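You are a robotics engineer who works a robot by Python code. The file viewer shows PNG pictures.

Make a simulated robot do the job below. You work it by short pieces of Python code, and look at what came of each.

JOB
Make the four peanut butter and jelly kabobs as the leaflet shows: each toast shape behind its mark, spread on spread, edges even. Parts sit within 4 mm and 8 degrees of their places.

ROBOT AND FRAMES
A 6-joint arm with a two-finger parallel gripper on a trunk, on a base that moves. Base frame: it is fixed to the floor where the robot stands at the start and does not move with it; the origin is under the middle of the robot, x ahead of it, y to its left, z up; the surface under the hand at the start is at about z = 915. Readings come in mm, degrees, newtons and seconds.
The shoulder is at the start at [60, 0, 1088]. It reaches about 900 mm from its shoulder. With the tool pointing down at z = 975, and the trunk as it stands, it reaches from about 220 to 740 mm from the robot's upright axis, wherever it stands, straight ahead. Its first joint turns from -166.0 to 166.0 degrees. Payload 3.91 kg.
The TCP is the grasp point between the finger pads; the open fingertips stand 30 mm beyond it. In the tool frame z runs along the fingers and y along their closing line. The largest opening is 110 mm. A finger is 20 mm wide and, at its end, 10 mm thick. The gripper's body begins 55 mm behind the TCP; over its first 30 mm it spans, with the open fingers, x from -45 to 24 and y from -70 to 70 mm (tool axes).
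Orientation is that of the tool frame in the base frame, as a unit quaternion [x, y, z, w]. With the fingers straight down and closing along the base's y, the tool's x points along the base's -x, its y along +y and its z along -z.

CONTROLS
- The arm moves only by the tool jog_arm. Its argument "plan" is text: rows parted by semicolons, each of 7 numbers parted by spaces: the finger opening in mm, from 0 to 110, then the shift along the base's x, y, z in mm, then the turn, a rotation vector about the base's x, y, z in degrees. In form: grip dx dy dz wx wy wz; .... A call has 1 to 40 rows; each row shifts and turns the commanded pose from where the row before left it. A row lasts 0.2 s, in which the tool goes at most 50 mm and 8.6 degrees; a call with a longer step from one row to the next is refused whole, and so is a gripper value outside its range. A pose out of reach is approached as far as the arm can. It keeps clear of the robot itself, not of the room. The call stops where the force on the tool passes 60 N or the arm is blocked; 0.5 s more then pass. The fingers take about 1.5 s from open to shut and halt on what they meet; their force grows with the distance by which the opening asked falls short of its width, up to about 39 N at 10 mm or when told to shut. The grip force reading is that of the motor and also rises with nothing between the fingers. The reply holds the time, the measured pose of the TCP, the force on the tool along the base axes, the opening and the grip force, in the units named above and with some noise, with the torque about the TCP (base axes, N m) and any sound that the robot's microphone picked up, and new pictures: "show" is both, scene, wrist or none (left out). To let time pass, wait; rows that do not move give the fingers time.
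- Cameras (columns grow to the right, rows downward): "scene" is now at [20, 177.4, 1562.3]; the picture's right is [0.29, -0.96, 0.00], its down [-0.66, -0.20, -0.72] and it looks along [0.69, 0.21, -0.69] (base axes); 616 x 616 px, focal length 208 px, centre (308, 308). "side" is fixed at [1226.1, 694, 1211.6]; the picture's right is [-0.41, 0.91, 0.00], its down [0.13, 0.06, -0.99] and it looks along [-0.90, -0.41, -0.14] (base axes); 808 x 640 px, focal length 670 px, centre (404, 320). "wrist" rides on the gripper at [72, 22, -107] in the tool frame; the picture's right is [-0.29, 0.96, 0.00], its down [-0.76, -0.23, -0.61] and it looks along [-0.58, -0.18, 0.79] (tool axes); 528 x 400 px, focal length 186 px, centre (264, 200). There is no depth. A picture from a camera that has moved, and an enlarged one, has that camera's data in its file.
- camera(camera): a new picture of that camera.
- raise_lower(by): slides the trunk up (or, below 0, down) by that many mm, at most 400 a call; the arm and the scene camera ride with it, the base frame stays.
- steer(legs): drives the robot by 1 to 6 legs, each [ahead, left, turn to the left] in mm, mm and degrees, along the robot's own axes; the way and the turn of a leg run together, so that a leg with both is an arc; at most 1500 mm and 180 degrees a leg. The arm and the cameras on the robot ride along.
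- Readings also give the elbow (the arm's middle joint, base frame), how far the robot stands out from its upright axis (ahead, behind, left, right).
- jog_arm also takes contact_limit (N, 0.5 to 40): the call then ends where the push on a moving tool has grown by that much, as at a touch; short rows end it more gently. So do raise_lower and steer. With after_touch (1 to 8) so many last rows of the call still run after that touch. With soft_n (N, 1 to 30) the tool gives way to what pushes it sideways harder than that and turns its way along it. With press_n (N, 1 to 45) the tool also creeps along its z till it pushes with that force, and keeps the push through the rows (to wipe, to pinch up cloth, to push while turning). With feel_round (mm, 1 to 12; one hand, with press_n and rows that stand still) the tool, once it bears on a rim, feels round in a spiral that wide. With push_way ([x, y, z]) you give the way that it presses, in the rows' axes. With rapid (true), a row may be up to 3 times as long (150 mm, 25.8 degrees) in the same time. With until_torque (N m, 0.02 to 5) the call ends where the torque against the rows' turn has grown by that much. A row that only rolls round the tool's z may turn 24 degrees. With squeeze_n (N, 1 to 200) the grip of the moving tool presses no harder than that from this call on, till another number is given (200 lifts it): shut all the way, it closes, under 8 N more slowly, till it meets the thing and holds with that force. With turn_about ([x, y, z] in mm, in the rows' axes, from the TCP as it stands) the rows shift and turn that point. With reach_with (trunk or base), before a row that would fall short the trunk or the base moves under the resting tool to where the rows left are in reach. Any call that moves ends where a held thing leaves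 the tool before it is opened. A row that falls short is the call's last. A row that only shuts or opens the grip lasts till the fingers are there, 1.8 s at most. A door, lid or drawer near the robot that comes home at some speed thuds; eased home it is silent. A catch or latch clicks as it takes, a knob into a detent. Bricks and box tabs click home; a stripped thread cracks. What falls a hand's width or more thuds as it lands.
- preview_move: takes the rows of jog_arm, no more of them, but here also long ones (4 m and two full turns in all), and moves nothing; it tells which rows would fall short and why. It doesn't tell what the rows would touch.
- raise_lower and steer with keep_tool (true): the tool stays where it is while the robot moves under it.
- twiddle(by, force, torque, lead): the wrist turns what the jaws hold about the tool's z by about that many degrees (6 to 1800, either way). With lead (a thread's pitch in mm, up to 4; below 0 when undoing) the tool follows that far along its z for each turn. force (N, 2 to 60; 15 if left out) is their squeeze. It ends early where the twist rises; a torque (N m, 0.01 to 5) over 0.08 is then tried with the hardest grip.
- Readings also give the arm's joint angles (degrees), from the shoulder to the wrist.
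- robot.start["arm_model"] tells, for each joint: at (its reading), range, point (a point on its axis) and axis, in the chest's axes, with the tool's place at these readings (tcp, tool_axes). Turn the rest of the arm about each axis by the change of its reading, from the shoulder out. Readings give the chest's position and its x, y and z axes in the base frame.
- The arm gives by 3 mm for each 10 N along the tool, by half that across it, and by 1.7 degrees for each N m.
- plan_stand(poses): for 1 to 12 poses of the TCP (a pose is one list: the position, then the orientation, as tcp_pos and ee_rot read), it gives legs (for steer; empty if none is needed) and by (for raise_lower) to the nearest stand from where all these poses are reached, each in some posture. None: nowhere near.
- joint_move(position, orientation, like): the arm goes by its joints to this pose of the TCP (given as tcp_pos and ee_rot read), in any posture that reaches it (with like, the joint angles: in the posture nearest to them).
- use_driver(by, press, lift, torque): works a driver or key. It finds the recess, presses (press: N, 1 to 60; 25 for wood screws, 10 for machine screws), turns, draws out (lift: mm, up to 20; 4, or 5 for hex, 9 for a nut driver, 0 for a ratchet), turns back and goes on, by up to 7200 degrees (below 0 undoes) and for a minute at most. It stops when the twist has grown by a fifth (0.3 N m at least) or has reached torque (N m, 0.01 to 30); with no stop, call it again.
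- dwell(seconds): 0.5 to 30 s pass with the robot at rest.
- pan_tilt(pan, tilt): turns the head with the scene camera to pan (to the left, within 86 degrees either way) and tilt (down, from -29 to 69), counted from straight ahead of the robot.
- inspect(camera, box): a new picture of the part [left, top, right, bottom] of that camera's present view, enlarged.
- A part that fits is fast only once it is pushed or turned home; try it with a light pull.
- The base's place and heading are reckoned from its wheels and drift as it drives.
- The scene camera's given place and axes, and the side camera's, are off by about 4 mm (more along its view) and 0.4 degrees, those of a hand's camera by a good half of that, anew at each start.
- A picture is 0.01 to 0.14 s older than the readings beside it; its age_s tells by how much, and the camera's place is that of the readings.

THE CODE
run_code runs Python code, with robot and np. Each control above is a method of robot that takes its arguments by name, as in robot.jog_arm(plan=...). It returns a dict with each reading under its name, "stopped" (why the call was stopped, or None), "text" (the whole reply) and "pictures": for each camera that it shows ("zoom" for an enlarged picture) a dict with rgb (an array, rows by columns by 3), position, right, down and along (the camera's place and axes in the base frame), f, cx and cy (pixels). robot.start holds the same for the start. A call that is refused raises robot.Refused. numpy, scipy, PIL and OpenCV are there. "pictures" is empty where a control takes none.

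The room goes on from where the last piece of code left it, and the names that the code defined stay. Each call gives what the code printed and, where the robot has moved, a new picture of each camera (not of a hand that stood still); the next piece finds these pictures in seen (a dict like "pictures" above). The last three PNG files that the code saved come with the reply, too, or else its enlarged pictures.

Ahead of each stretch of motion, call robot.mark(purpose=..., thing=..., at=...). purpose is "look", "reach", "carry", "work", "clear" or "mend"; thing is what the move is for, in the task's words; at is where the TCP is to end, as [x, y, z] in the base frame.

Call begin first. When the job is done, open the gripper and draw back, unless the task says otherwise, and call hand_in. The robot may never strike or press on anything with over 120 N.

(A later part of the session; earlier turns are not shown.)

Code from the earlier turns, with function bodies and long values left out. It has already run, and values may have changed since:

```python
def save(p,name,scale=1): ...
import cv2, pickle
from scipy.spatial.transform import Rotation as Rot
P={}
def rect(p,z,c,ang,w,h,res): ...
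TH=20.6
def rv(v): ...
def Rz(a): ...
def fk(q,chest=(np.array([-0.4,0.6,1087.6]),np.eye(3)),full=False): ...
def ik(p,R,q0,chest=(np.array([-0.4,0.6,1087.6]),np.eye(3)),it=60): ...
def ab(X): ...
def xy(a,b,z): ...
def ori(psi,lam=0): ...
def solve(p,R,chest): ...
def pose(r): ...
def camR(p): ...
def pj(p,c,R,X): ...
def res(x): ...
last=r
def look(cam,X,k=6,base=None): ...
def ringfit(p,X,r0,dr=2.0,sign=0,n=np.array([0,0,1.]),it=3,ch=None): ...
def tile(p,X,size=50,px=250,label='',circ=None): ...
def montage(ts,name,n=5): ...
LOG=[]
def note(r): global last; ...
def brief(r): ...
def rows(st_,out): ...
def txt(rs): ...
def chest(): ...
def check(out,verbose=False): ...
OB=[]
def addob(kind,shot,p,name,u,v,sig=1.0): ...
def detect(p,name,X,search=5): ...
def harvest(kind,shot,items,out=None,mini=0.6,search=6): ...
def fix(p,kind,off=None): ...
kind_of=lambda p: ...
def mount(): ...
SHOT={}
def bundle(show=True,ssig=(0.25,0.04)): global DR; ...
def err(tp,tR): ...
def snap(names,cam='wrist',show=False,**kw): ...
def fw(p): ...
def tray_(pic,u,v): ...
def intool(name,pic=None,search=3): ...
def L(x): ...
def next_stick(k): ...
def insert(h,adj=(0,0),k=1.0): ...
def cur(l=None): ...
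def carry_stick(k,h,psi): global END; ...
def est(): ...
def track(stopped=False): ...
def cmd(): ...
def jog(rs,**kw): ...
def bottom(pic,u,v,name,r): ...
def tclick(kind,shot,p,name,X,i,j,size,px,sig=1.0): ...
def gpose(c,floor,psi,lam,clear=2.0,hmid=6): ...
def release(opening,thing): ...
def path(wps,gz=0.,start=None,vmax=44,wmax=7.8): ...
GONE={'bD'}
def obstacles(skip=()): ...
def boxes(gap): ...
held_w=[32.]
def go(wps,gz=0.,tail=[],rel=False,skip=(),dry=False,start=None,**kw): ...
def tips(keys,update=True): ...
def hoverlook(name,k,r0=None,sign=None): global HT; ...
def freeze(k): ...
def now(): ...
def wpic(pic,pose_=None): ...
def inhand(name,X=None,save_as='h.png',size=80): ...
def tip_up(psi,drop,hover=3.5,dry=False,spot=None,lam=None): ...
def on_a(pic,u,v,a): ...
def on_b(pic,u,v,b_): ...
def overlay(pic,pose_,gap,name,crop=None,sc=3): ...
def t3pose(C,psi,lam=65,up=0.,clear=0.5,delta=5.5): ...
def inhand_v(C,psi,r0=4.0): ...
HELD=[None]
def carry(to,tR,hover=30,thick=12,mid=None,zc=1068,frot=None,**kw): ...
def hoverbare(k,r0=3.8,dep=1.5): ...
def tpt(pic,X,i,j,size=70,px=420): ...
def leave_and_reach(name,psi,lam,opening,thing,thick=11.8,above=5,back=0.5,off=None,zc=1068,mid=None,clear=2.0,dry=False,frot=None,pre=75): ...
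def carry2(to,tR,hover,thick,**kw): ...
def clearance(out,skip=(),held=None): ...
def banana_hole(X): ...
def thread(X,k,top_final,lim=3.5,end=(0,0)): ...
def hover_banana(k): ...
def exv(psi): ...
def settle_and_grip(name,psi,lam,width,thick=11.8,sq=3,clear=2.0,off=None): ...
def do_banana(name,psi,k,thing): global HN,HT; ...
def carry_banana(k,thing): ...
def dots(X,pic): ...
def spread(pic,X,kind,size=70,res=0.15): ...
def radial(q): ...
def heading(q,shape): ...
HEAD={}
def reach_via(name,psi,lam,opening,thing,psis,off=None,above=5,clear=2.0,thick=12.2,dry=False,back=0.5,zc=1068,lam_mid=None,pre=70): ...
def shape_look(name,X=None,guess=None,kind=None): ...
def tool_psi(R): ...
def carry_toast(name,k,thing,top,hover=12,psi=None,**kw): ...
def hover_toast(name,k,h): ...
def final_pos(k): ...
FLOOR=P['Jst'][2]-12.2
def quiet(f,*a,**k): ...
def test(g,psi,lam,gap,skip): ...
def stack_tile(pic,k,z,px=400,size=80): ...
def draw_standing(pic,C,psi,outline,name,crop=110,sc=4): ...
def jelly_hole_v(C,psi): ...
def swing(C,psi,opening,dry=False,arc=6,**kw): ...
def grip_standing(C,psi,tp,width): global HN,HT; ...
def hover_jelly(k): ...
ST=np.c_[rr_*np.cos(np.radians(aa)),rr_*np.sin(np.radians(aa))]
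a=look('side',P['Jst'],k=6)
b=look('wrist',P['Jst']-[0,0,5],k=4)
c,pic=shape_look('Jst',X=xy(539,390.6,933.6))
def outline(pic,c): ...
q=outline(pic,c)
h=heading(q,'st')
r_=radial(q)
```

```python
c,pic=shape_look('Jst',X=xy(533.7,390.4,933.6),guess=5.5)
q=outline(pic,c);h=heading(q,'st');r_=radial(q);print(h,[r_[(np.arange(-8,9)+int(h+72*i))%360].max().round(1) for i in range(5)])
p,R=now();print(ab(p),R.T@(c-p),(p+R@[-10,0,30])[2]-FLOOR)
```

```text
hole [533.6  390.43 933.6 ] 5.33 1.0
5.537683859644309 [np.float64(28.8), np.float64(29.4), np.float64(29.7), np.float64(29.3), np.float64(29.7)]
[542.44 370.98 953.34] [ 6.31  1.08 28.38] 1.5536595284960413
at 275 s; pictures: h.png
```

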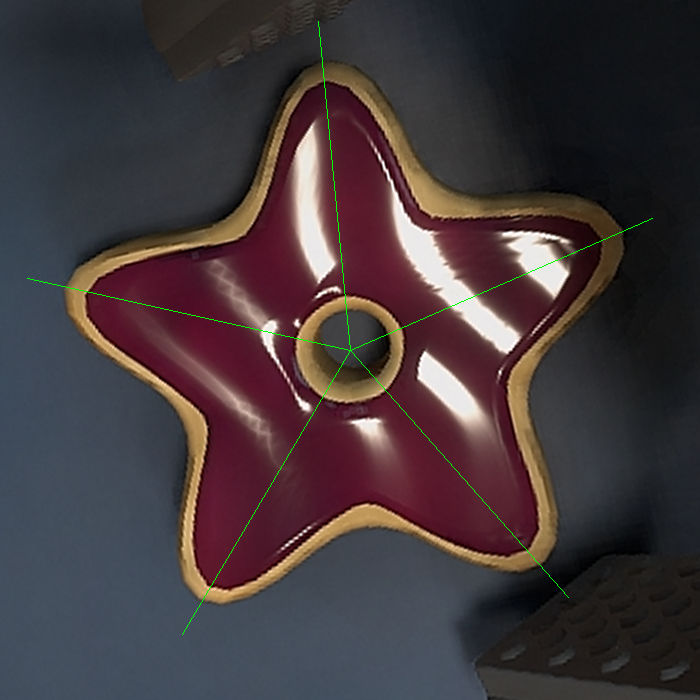

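```python
print(ab(LOG[-1]['p']),ab(cur()[0]),ab(cmd()[0]),len(LOG) in SHOT, SHOT.get(len(LOG)))
for i in range(4):
    w=robot.camera(camera='wrist')['pictures']['wrist'];Mp,MR=mount();R_=camR(w)@MR.T;print(ab(np.array(w['position'])-R_@Mp))
a2=look('side',P['Jst'],k=6)
ia=a['rgb'].astype(np.float32).mean(2);ib=a2['rgb'].astype(np.float32).mean(2)
print(a['cx'],a['cy'],a2['cx'],a2['cy'])
for nm,bx in (('body',(100,20,300,150)),('heart',(0,260,180,400)),('star',(305,300,400,395))):
    l,t,r2,b2=bx;print(nm,cv2.phaseCorrelate(ia[t:b2,l:r2].copy(),ib[t:b2,l:r2].copy(),cv2.createHanningWindow((r2-l,b2-t),cv2.CV_32F)))
save(a2,'a.png')
fc=fix(look('scene',P['Jst']),'c');montage([tile(fc,P['Jst'],70,420,'scene',5.3)],'m.png',1)
```

```text
[545.61 370.41 951.9 ] [547.96 372.04 952.35] [547.3  371.58 951.44] True [-5.57 -0.19 -0.04  0.01 -0.06  0.02]
[547.96 372.04 952.35]
[547.96 372.04 952.35]
[547.96 372.04 952.35]
[547.96 372.04 952.35]
-633.8 -406.7 -633.8 -406.7
body ((1.3372424506529086, 0.5194847698114415), 0.6647022264268663)
heart ((-0.01870205461129615, 0.028355739276349823), 0.990392772724599)
star ((-1.5106008392867096, -0.13545742246785153), 0.6851330474019051)
at 275 s; pictures: a.png, m.png
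```

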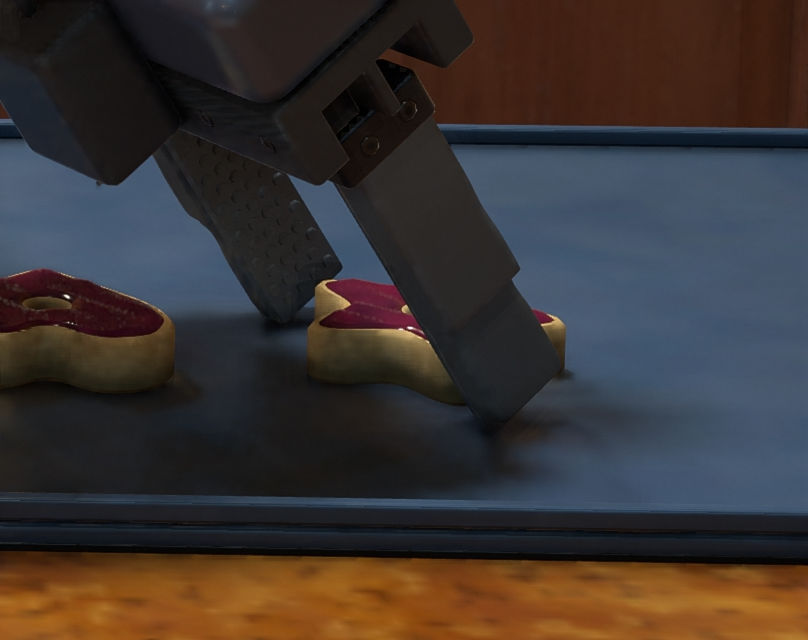

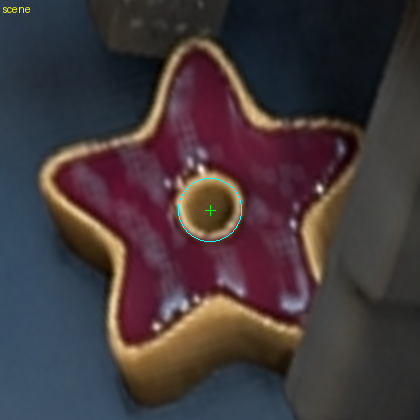

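```python
n=len(LOG)
print([(o[1],o[3]) for o in OB if o[0]=='w' and o[1]>=n-3],{k:SHOT[k].round(2) for k in SHOT if k>=n-3})
OB[:]=[o for o in OB if not(o[0]=='w' and o[1]>=n-2)]
for k in (n,n-1,n-2): SHOT.pop(k,None)
bundle(show=False,ssig=(0.6,0.08));print({k:ab(P[k]) for k in ('Jst','Jhe','sA','sB','sC')})
c,pic=shape_look('Jst',guess=5.5)
p,R=now();print(ab(p),R.T@(c-p),(p+R@[-10,0,30])[2]-FLOOR,(p+R@[-10,0,30]-c)@exv(113.5))
```

```text
[(94, 'Jst'), (97, 'Jhe')] {94: array([ 0.18,  0.43,  0.07, -0.02,  0.01,  0.  ]), 97: array([-5.57, -0.19, -0.04,  0.01, -0.06,  0.02])}
{'Jst': array([537.99, 391.74, 933.6 ]), 'Jhe': array([537.56, 309.68, 933.74]), 'sA': array([436.28, 113.34, 954.4 ]), 'sB': array([438.78, 167.25, 954.07]), 'sC': array([537.71, 175.75, 953.99])}
hole [538.24 390.58 933.6 ] 5.29 0.99
[546.79 371.23 952.12] [ 6.82  1.27 27.25] 0.33749072521356993 -12.316569328958058
at 275 s; pictures: h.png
```

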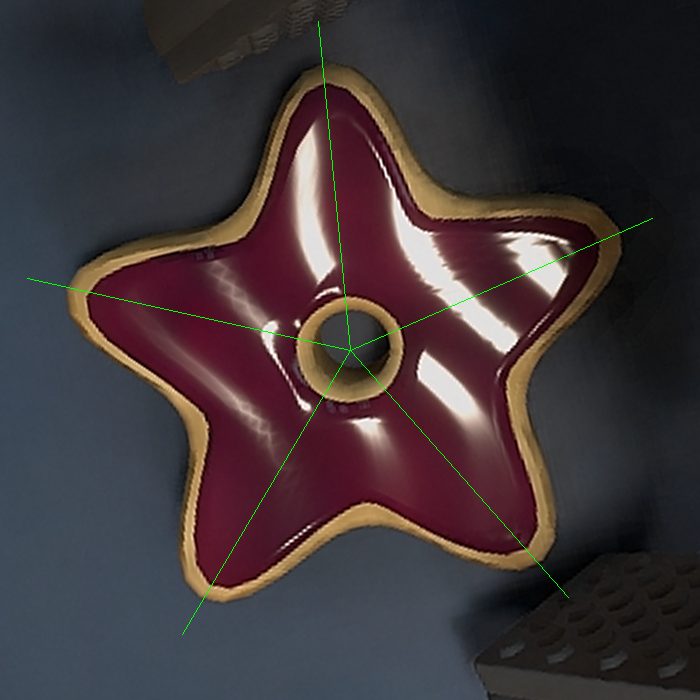

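```python
P['Jst_old']=P['Jst'].copy();freeze('Jst');P['Jst']=c.copy();HEAD['Jst']=5.5;psi=113.5
tp,tR=gpose(c-7.3*exv(psi),FLOOR,psi,35,0.6);p,R=now();d=tp-p;d[2]=0;w=np.degrees(Rot.from_matrix(tR@R.T).as_rotvec());print(ab(d),w)
robot.mark(purpose='mend',thing='jelly star',at=L(p+d))
r=jog([[63,*(d*0.6),*(w*0.6)],[63,*(d*0.4),*(w*0.4)],[0,0,0,0,0,0,0]],squeeze_n=2.5)
HT,HN,pic=inhand('Jst',save_as=None)
p,R=now();c2=p+R@HT;print('corner',(p+R@[-10,0,30]-c2)@exv(psi), (p+R@[-10,0,30])[2]-FLOOR)
c2,pic=shape_look('Jst');q=outline(pic,c2);h=heading(q,'st');r_=radial(q);print(h,[r_[(np.arange(-8,9)+int(h+72*i))%360].max().round(1) for i in range(5)])
a=look('side',P['Jst'],k=6);save(a,'a.png')
```

```text
[-1.15  2.35  0.  ] [ 0.38  0.04 -3.57]
t 277.1 stop None tcp_ab [546.65 374.3  952.1 ] psi 113.4 lean 35.0 side 0.0 gap 53.7 gf 2.5 F [-0.   -0.85  0.8 ] q [-24  59  59  38  67  73]
   actual-cmd [0.2  0.35 0.27]
in hand Jst [ 5.2   0.21 25.95] r 5.24 1.0 world [538.96 392.1  933.6 ]
corner -10.128578610818723 0.1273547337106038
hole [538.96 392.1  933.6 ] 5.24 1.0
6.35722902352321 [np.float64(28.0), np.float64(29.0), np.float64(29.3), np.float64(28.5), np.float64(29.5)]
at 277 s; pictures: scene, wrist, side, h.png, a.png
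```

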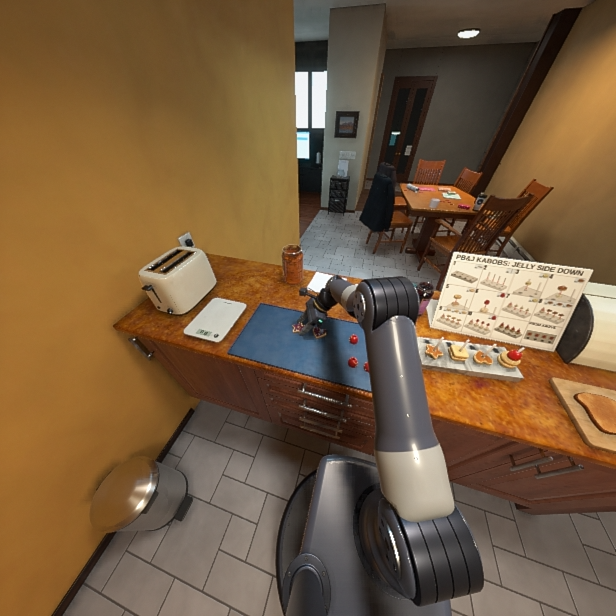

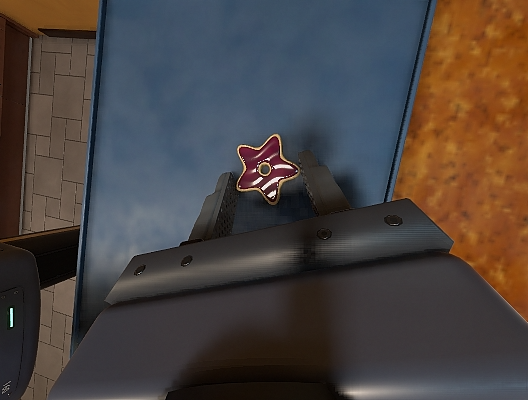

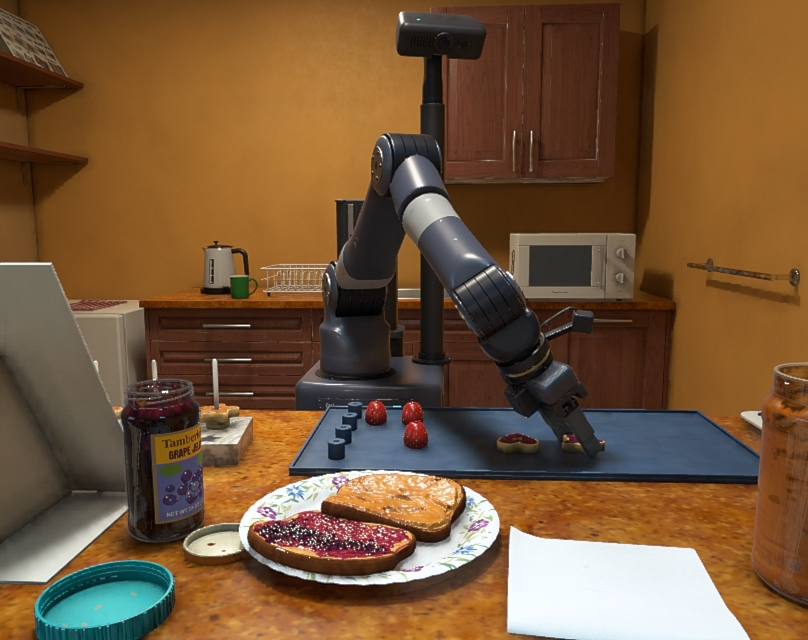

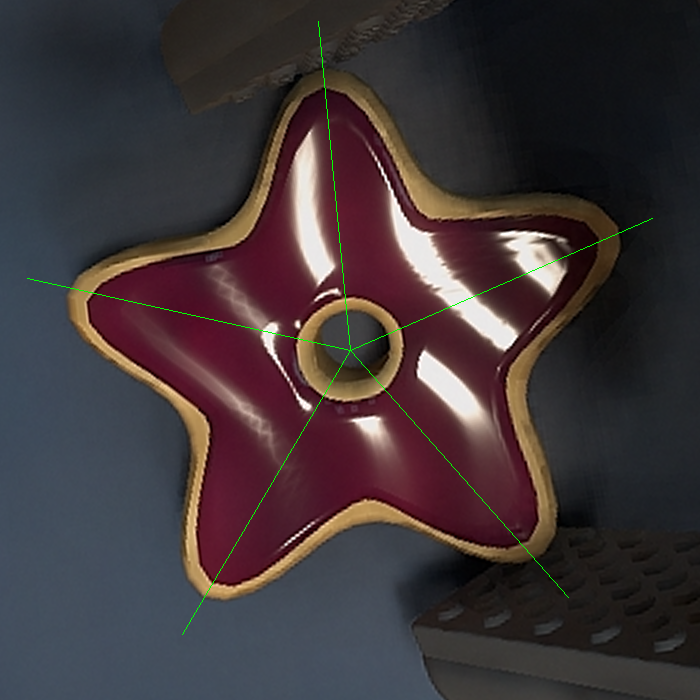

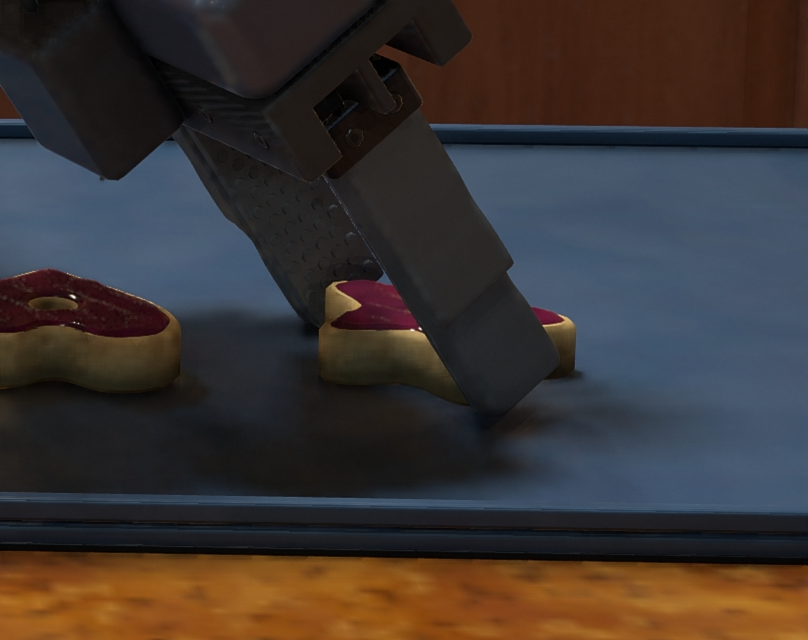

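```python
GONE.add('Jst');held_w[0]=56
CT=HT-6.1*HN;CT[1]=0;SPOT=xy(436,320,FLOOR);HELD[0]=(CT,HN,30,6)
def tip_up(psi,drop,hover=3.5,dry=False,spot=None,lam=None,lift=32):
    spot=SPOT if spot is None else spot
    lam=-np.degrees(np.arctan2(-HN[2],HN[0])) if lam is None else lam
    tR=ori(psi,lam);tp=spot+[0,0,drop+hover]-tR@CT;gz=CT[2];G=tp+gz*tR[:,2]
    p,R=cmd();g0=p+gz*R[:,2];sl=lambda f:Rot.from_rotvec(f*Rot.from_matrix(tR@R.T).as_rotvec()).as_matrix()@R
    w=[dict(g=g0+[0,0,lift],R=sl(0.05),v=22,b=12),dict(g=np.r_[((g0+G)/2)[:2],980],R=sl(0.5),b=30),dict(g=G+[0,0,24],R=tR,b=10,**{'in':1}),dict(g=G,v=14)]
    r=go(w,gz=gz,dry=dry)
    if not dry: err(tp,tR)
    return tp,tR
tp2,tR2=tip_up(108,24.7,hover=4,dry=True)
robot.mark(purpose='carry',thing='jelly star',at=L(tp2))
r=jog([[0,0,0,2.5,0,0,0],[0,0,0,5.5,0,0,0],[0,0,0,6,0,0,0]])
p,R=now();X=p+R@HT
pic=wpic(look('wrist',X,base=last['w'],k=3.5));c2,rr,rms,inl=detect(pic,'Jst',X,3);print(R.T@(c2-p),HT,rr,inl)
q=outline(pic,c2);h=heading(q,'st');r_=radial(q);print(h,[r_[(np.arange(-8,9)+int(h+72*i))%360].max().round(1) for i in range(5)])
a=look('side',P['Jst'],k=6);save(a,'a.png')
```

```text
qmin [-57.  47.  58. -41.  68.  75.] qmax [-25.  60.  63.  37.  97. 138.] maxstep [3. 3. 1. 8. 4. 6.]
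   clear: floor 8.3 [('held/Jhe', 25.2), ('Jhe', 29.1), ('sC', 116.9), ('held/sB', 126.2), ('sB', 128.2)]
rows 16
t 278.2 stop None tcp_ab [546.55 374.33 965.4 ] psi 113.3 lean 35.4 side -0.0 gap 50.1 gf 2.7 F [-0.6  -0.74 -0.9 ] q [-24  58  59  38  69  74]
   actual-cmd [ 0.84 -0.06 -0.26]
[ 5.28  0.6  26.  ] [ 5.2   0.21 25.95] 5.31 0.78
7.141783151219454 [np.float64(26.0), np.float64(28.3), np.float64(28.8), np.float64(27.3), np.float64(29.4)]
at 278 s; pictures: scene, wrist, side, a.png
```

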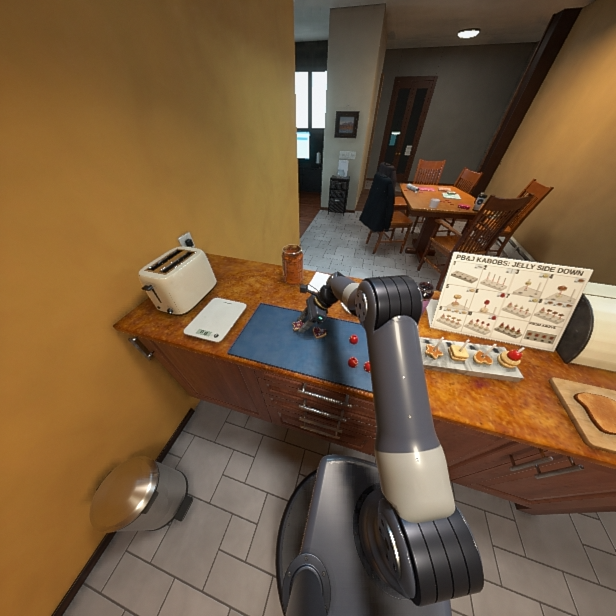

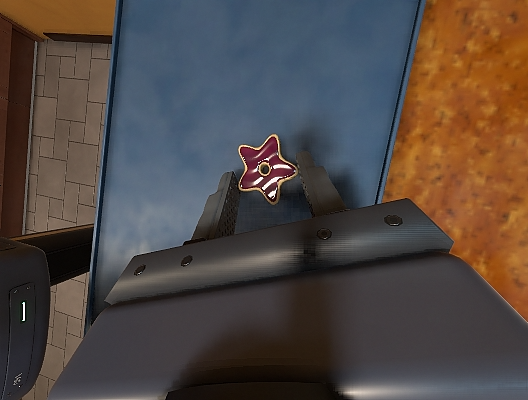

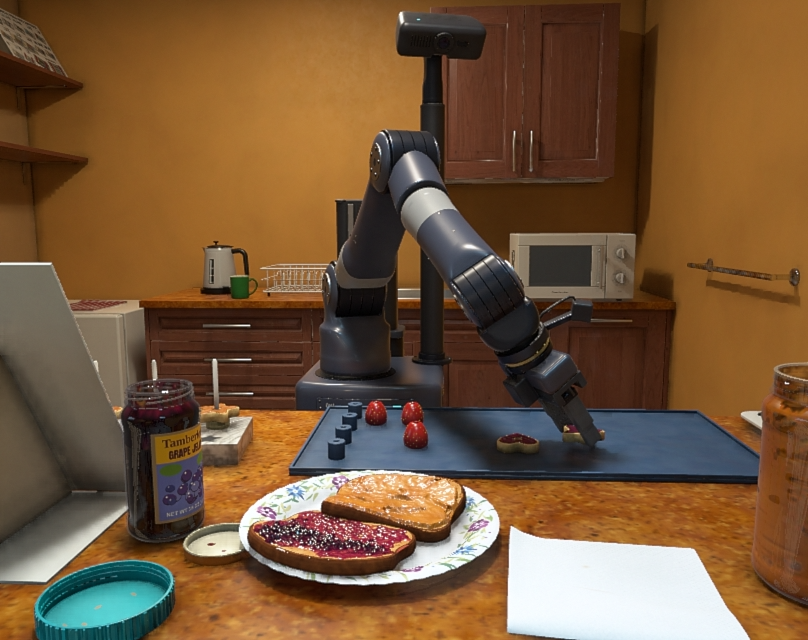

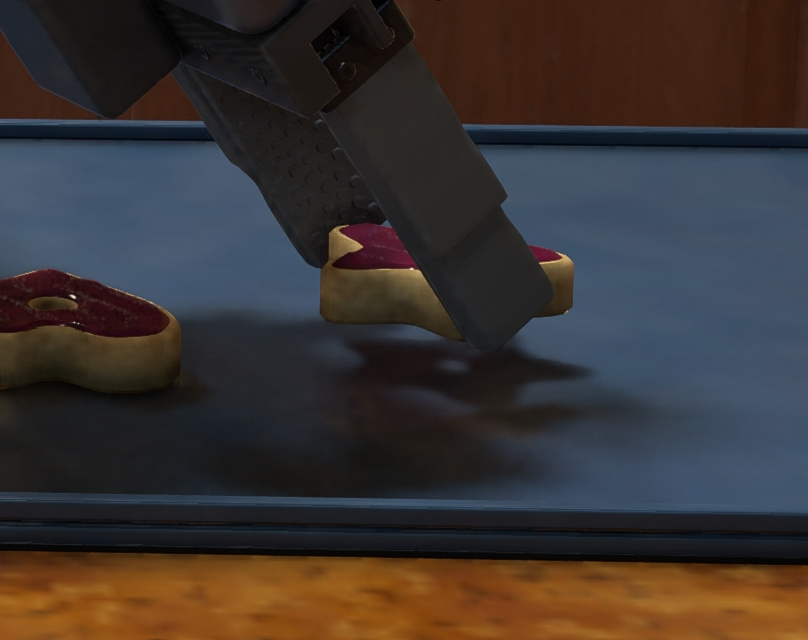

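```python
held_w[0]=53
tp2,tR2=tip_up(108,24.7,hover=4,lift=18)
p,R=now();C=p+R@CT;psi2=108
fs=fix(look('side',C),'s');draw_standing(fs,C,psi2,ST,'a.png',crop=130,sc=3)
fc=fix(look('scene',C),'c');draw_standing(fc,C,psi2,ST,'b.png',crop=60,sc=6)
pic=wpic(look('wrist',C,base=last['w'],k=3.5));draw_standing(pic,C,psi2,ST,'c.png',crop=150,sc=2)
print(ab(C),C[2]-FLOOR)
```

```text
clear: floor 22.4 [('held/Jhe', 27.7), ('Jhe', 37.6), ('held/sB', 126.2), ('sB', 128.3), ('sC', 129.1)]
t 281.5 stop None tcp_ab [428.6  343.03 968.8 ] psi 108.2 lean -55.0 side -0.1 gap 50.1 gf 2.1 F [-0.41  0.05  0.2 ] q [-57  60  64 -40  96 138]
   actual-cmd [ 0.15  0.88 -0.13]
  err ab [0.4  1.8  0.64] rot [0.07 0.11 0.26] tcp est [428.87 344.97 969.91]
[436.32 320.87 950.19] 28.756765312523044
at 281 s; pictures: scene, wrist, side, a.png, b.png, c.png
```

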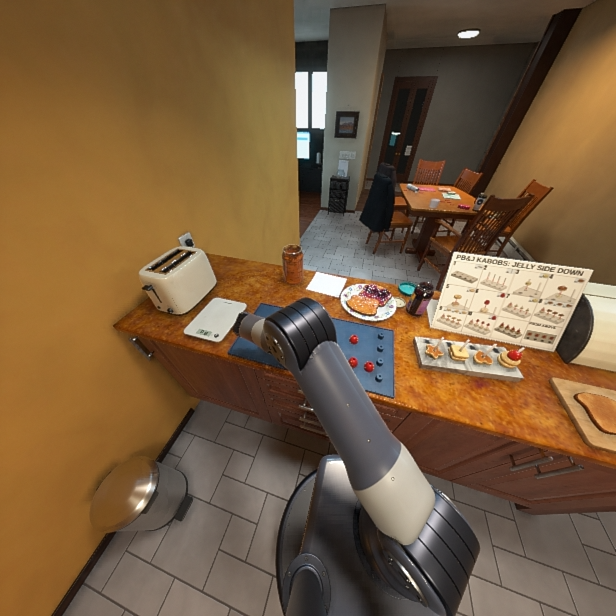

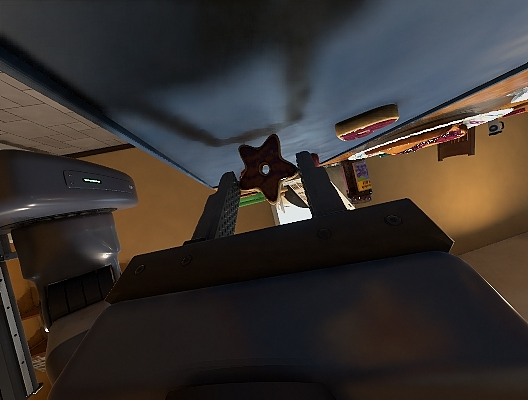

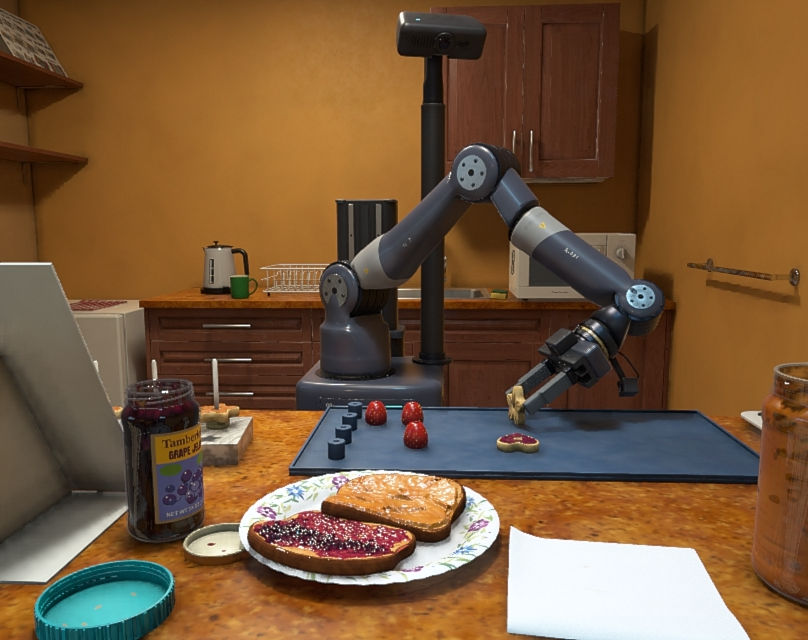

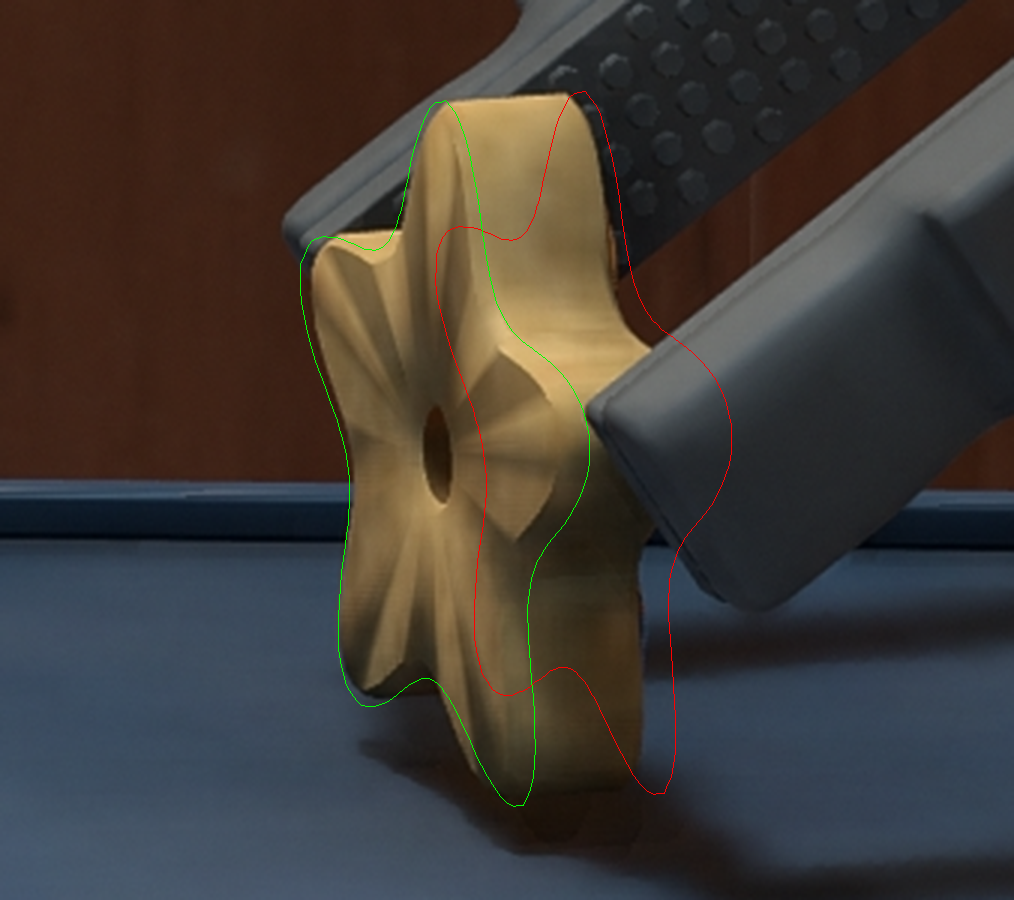

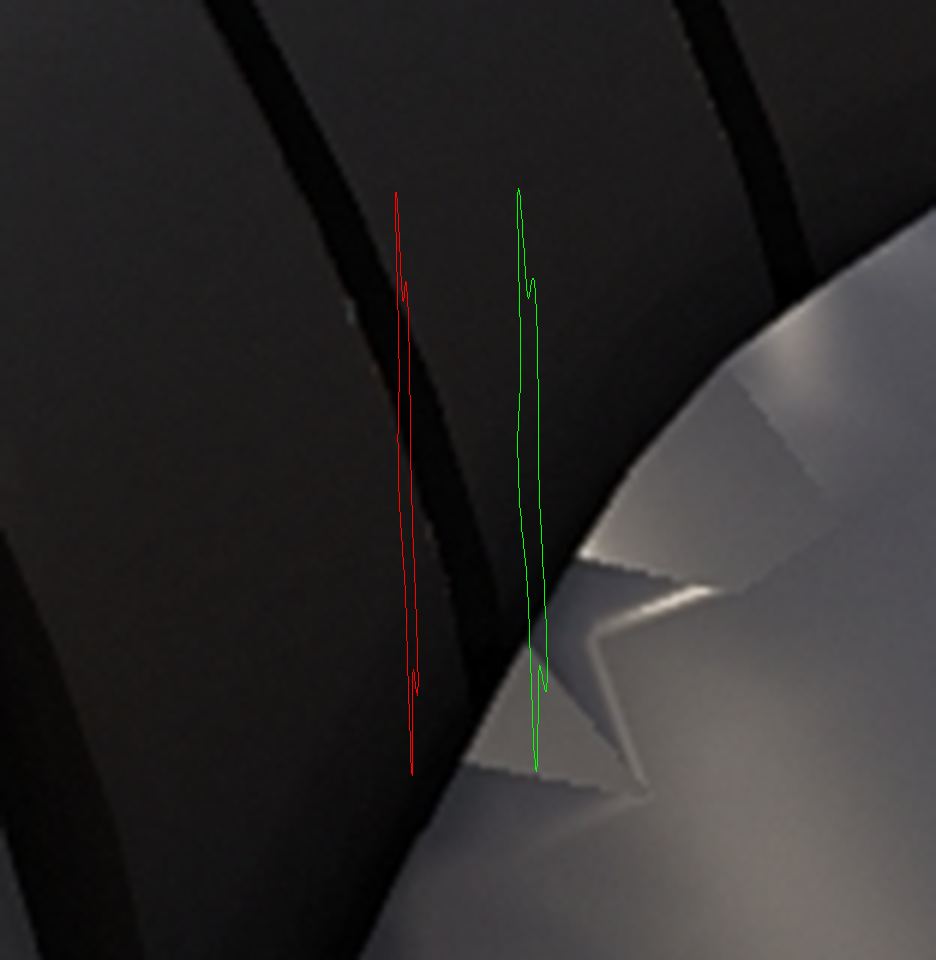

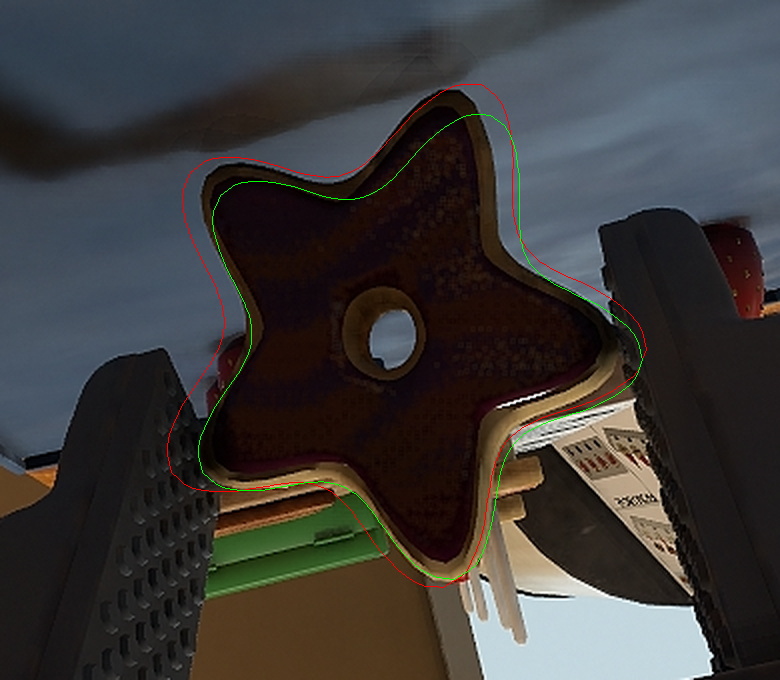

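```python
robot.mark(purpose='carry',thing='jelly star',at=L(p-[0,0,4.6]))
r=jog([[0,0,0,-2.6,0,0,0],[0,0,0,-1.4,0,0,0],[0,0,0,-0.6,0,0,0],[0,0,0,0,0,0,0],[67,0,0,0,0,0,0]])
HELD[0]=None
p,R=now();C=p+R@CT;print(ab(C),C[2]-FLOOR)
C2,rr,inl=jelly_hole_v(C,psi2)
fs=fix(look('side',C),'s');draw_standing(fs,C2,psi2,ST,'a.png',crop=130,sc=3)
pic=wpic(look('wrist',C,base=last['w'],k=3.5));draw_standing(pic,C2,psi2,ST,'c.png',crop=150,sc=2)
```

```text
t 282.7 stop None tcp_ab [427.96 343.6  964.3 ] psi 108.2 lean -55.1 side -0.2 gap 67.0 gf 0.0 F [ 1.19 -0.23 -0.2 ] q [-57  60  64 -40  96 139]
   ['mean force: [-0.01, 0.02, 0.18]']
   actual-cmd [-0.91  0.83 -0.95]
[435.07 320.89 944.59] 23.158082562393588
jelly hole [432.32 326.41 944.76] 4.67 0.62 -> centre [434.2  320.61 944.76]
at 283 s; pictures: scene, wrist, side, k.png, a.png, c.png
```

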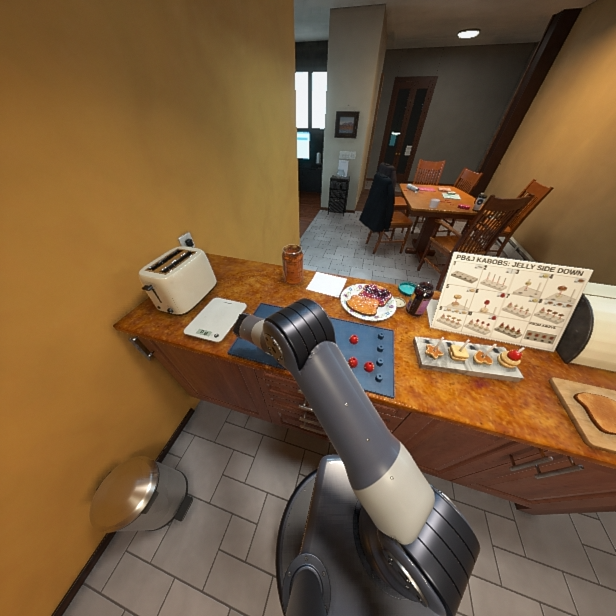

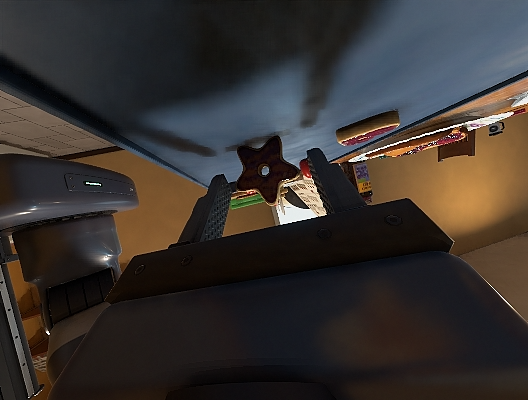

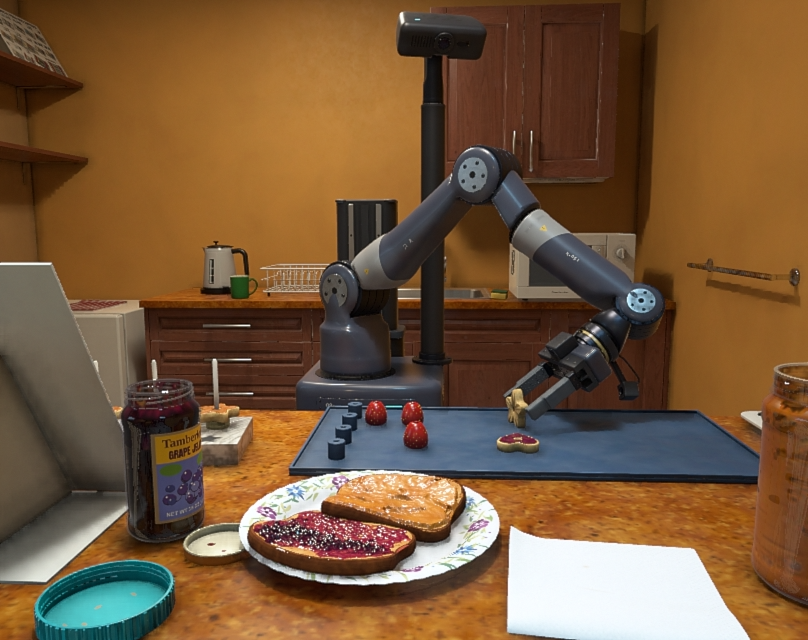

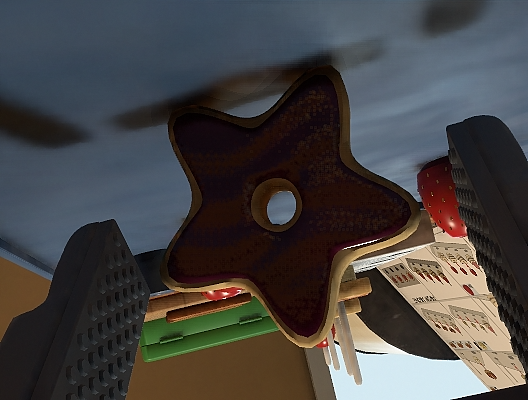

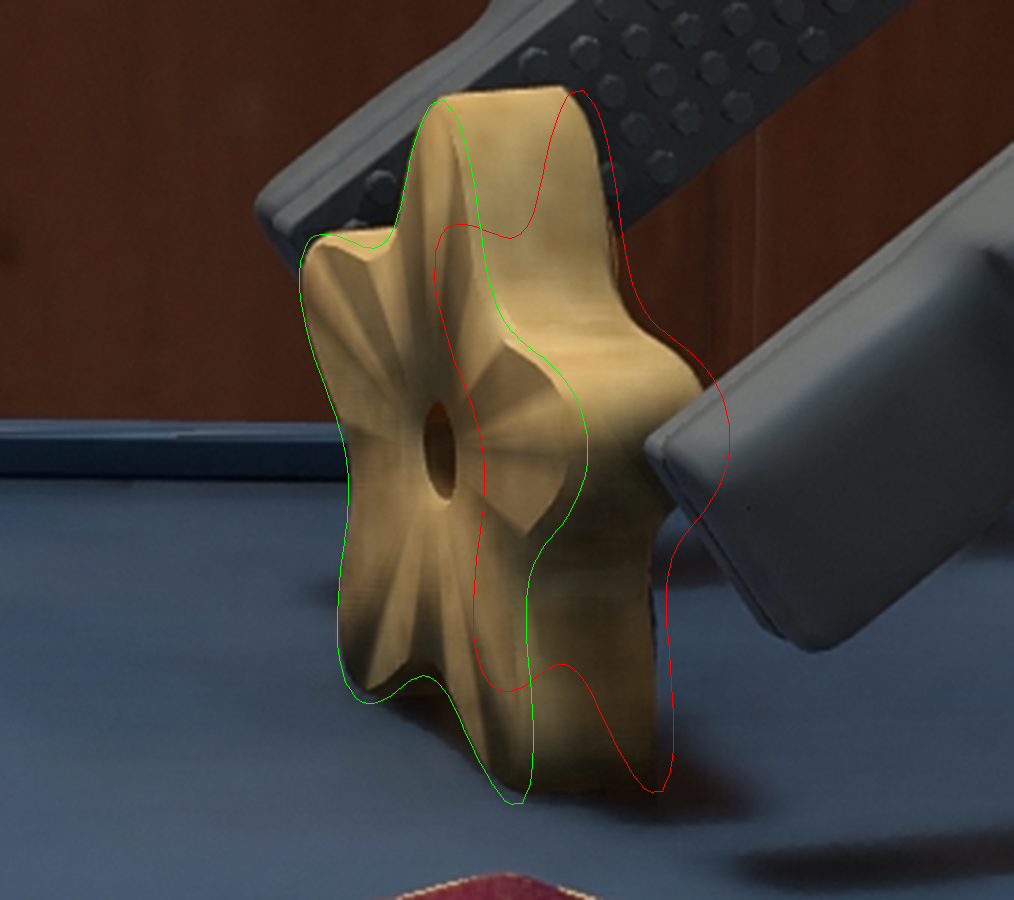

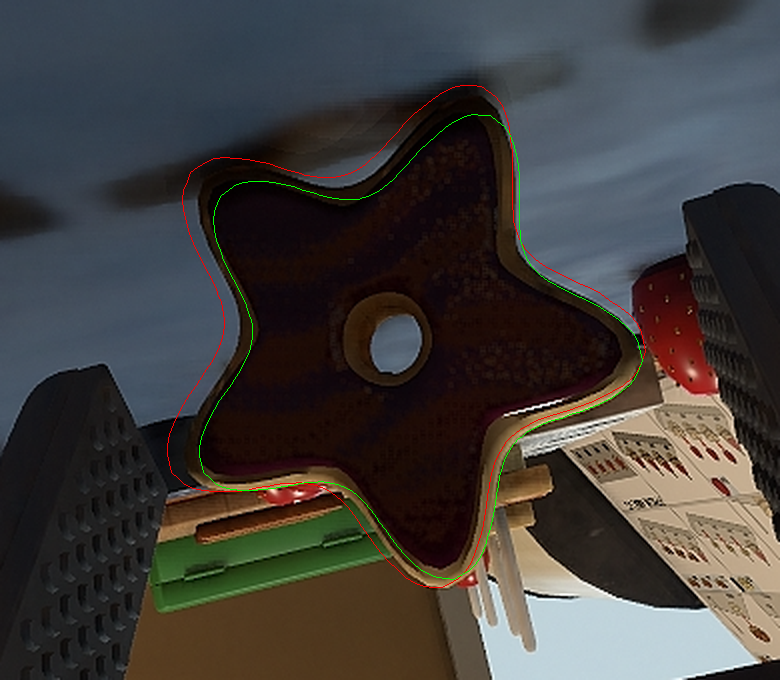

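```python
C=xy(434.9,320.6,945.1)
tp3,tR3=swing(C,psi2,68,dry=True,lam=65,up=7.9,clear=0.5,delta=3.5)
robot.mark(purpose='reach',thing='jelly star',at=L(tp3))
tp3,tR3=swing(C,psi2,68,lam=65,up=7.9,clear=0.5,delta=3.5)
fs=fix(look('side',C),'s');draw_standing(fs,C,psi2,ST,'a.png',crop=130,sc=3)
pic=wpic(look('wrist',C,base=last['w'],k=3.5));draw_standing(pic,C,psi2,ST,'c.png',crop=150,sc=2)
```

```text
qmin [-56.  38.  64. -39.  53.  38.] qmax [-12.  59.  92.  69.  93. 138.] maxstep [ 4.  4.  3. 10.  6. 11.]
   clear: floor 16.9 [('sB', 14.6), ('sC', 25.9), ('Jhe', 26.6), ('sA', 40.4), ('sockets', 63.4)]
rows 17
   clear: floor 16.9 [('sB', 14.6), ('sC', 25.9), ('Jhe', 26.6), ('sA', 40.4), ('sockets', 63.4)]
t 286.6 stop None tcp_ab [443.01 295.53 959.  ] psi 107.8 lean 65.4 side -0.2 gap 67.0 gf 0.0 F [0.25 0.66 0.7 ] q [-12  53  91  69  74  38]
   actual-cmd [ 0.02 -0.23 -0.96]
  err ab [-0.21  0.21 -1.41] rot [ 0.3   0.33 -0.11] tcp est [442.73 296.07 958.71]
at 287 s; pictures: scene, wrist, side, a.png, c.png
```

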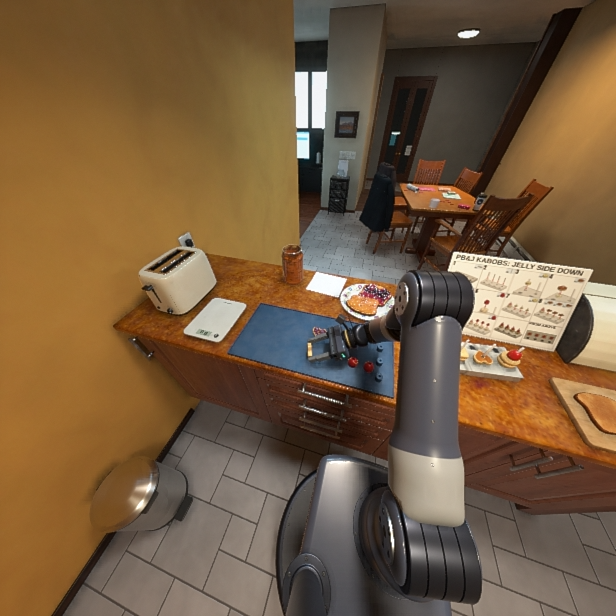

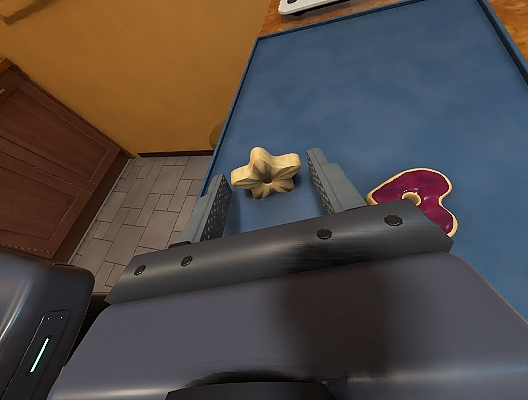

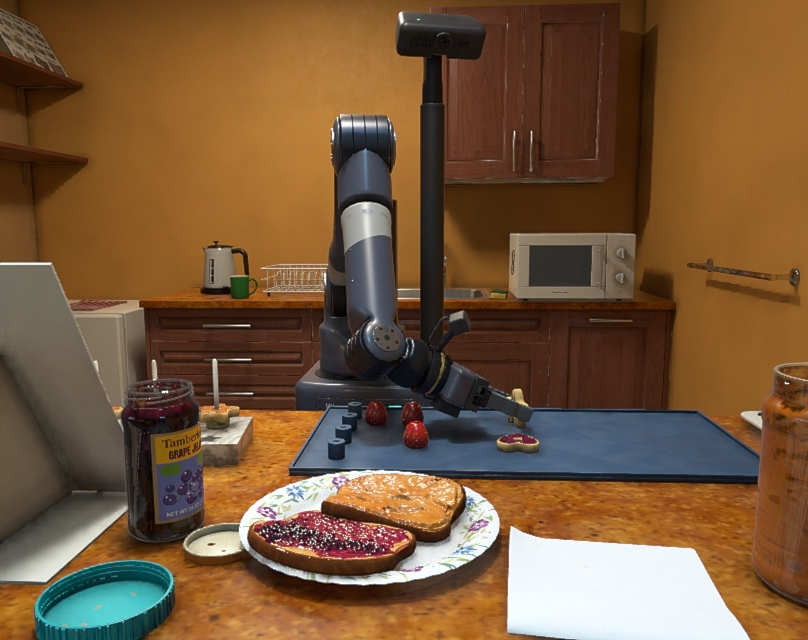

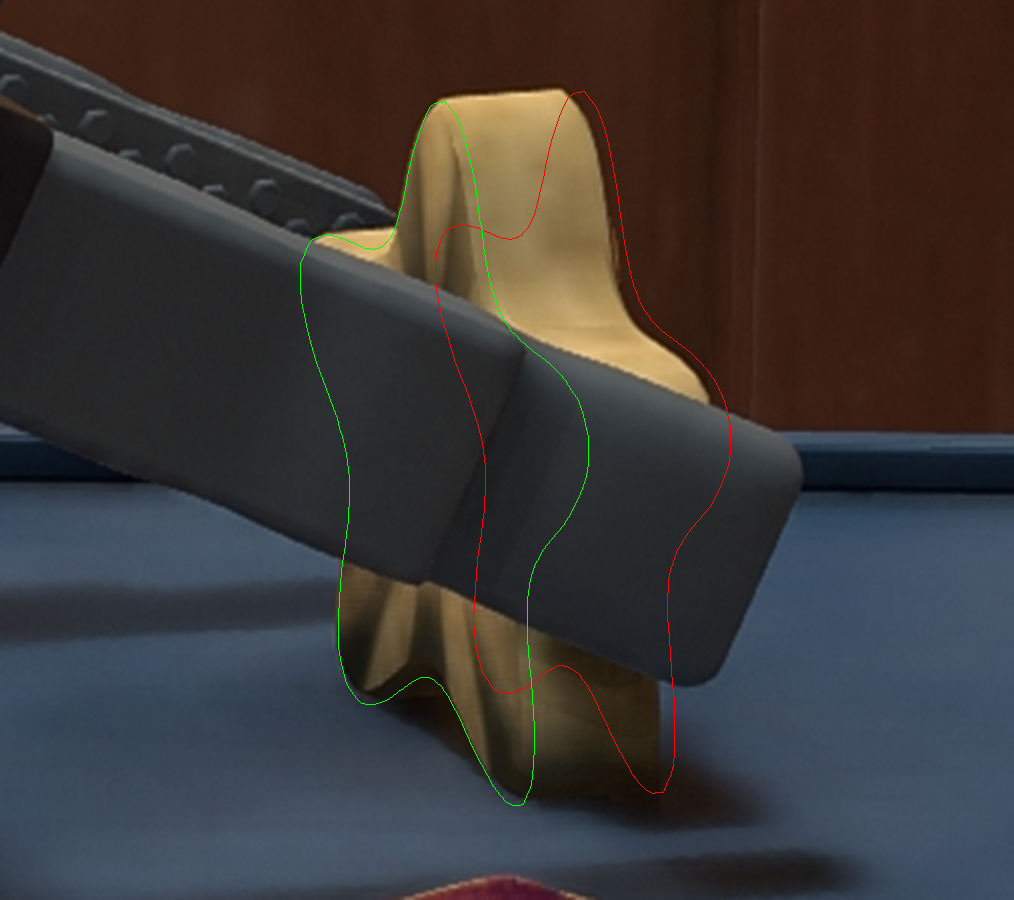

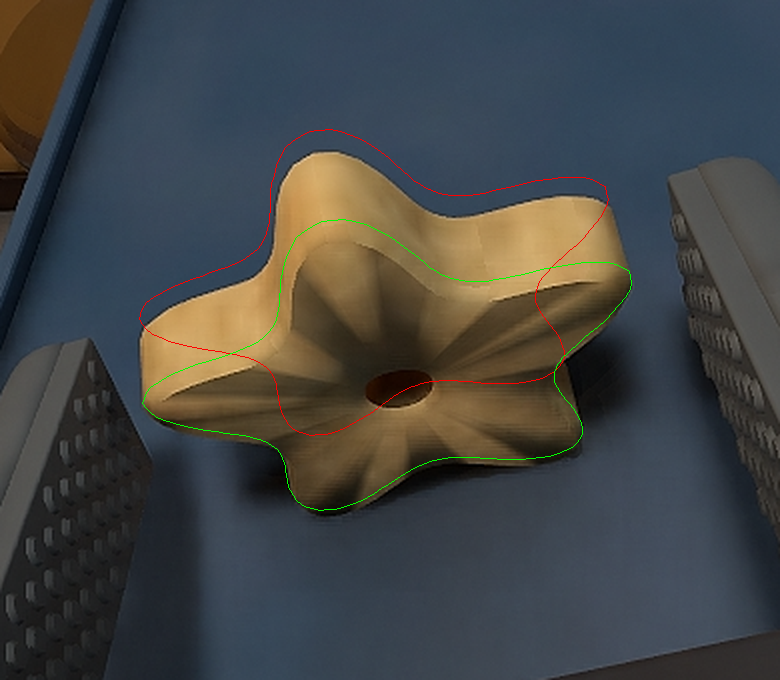

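```python
C=C-0.8*exv(psi2);tp3,tR3=t3pose(C,psi2,lam=65,up=7.9,clear=0.5,delta=3.5)
p,R=now();d=(tp3-p)*0.85;print(ab(d));held_w[0]=53
jog([[63,*d,0,0,0],[0,0,0,0,0,0,0],[0,0,0,0,0,0,0]],squeeze_n=2.5)
p,R=now();n=exv(psi2);HT=R.T@(C-6.1*n-p);HT[1]=0.3;HN=R.T@(-n);HN[1]=0;HN/=np.linalg.norm(HN)
print('HT',HT,HN,'corner beyond jelly face',(p+R@[10,0,30]-C)@n-6.1)
pic=wpic(look('wrist',C,base=last['w'],k=3.5));draw_standing(pic,C,psi2,ST,'c.png',crop=150,sc=2)
X=p+R@HT;c,rr,rms,inl=ringfit(pic,X,3.7,2.0,1,n=n);print('hole',R.T@(c-p),rr,inl)
fc=fix(look('scene',C),'c');draw_standing(fc,C,psi2,ST,'b.png',crop=60,sc=5)
```

```text
[ 0.27 -0.6   1.07]
t 288.7 stop None tcp_ab [442.42 295.96 960.  ] psi 107.9 lean 65.2 side -0.2 gap 49.8 gf 4.3 F [ 0.3  -0.33 -0.2 ] q [-12  52  91  69  75  38]
   ['mean force: [0.03, -0.07, 0.62]']
   actual-cmd [-0.72 -0.07 -0.58]
HT [-5.51  0.3  23.76] [-0.42  0.   -0.91] corner beyond jelly face -0.03988744445298842
hole [-6.13  0.24 24.04] 3.65 0.94
at 289 s; pictures: scene, wrist, side, c.png, b.png
```

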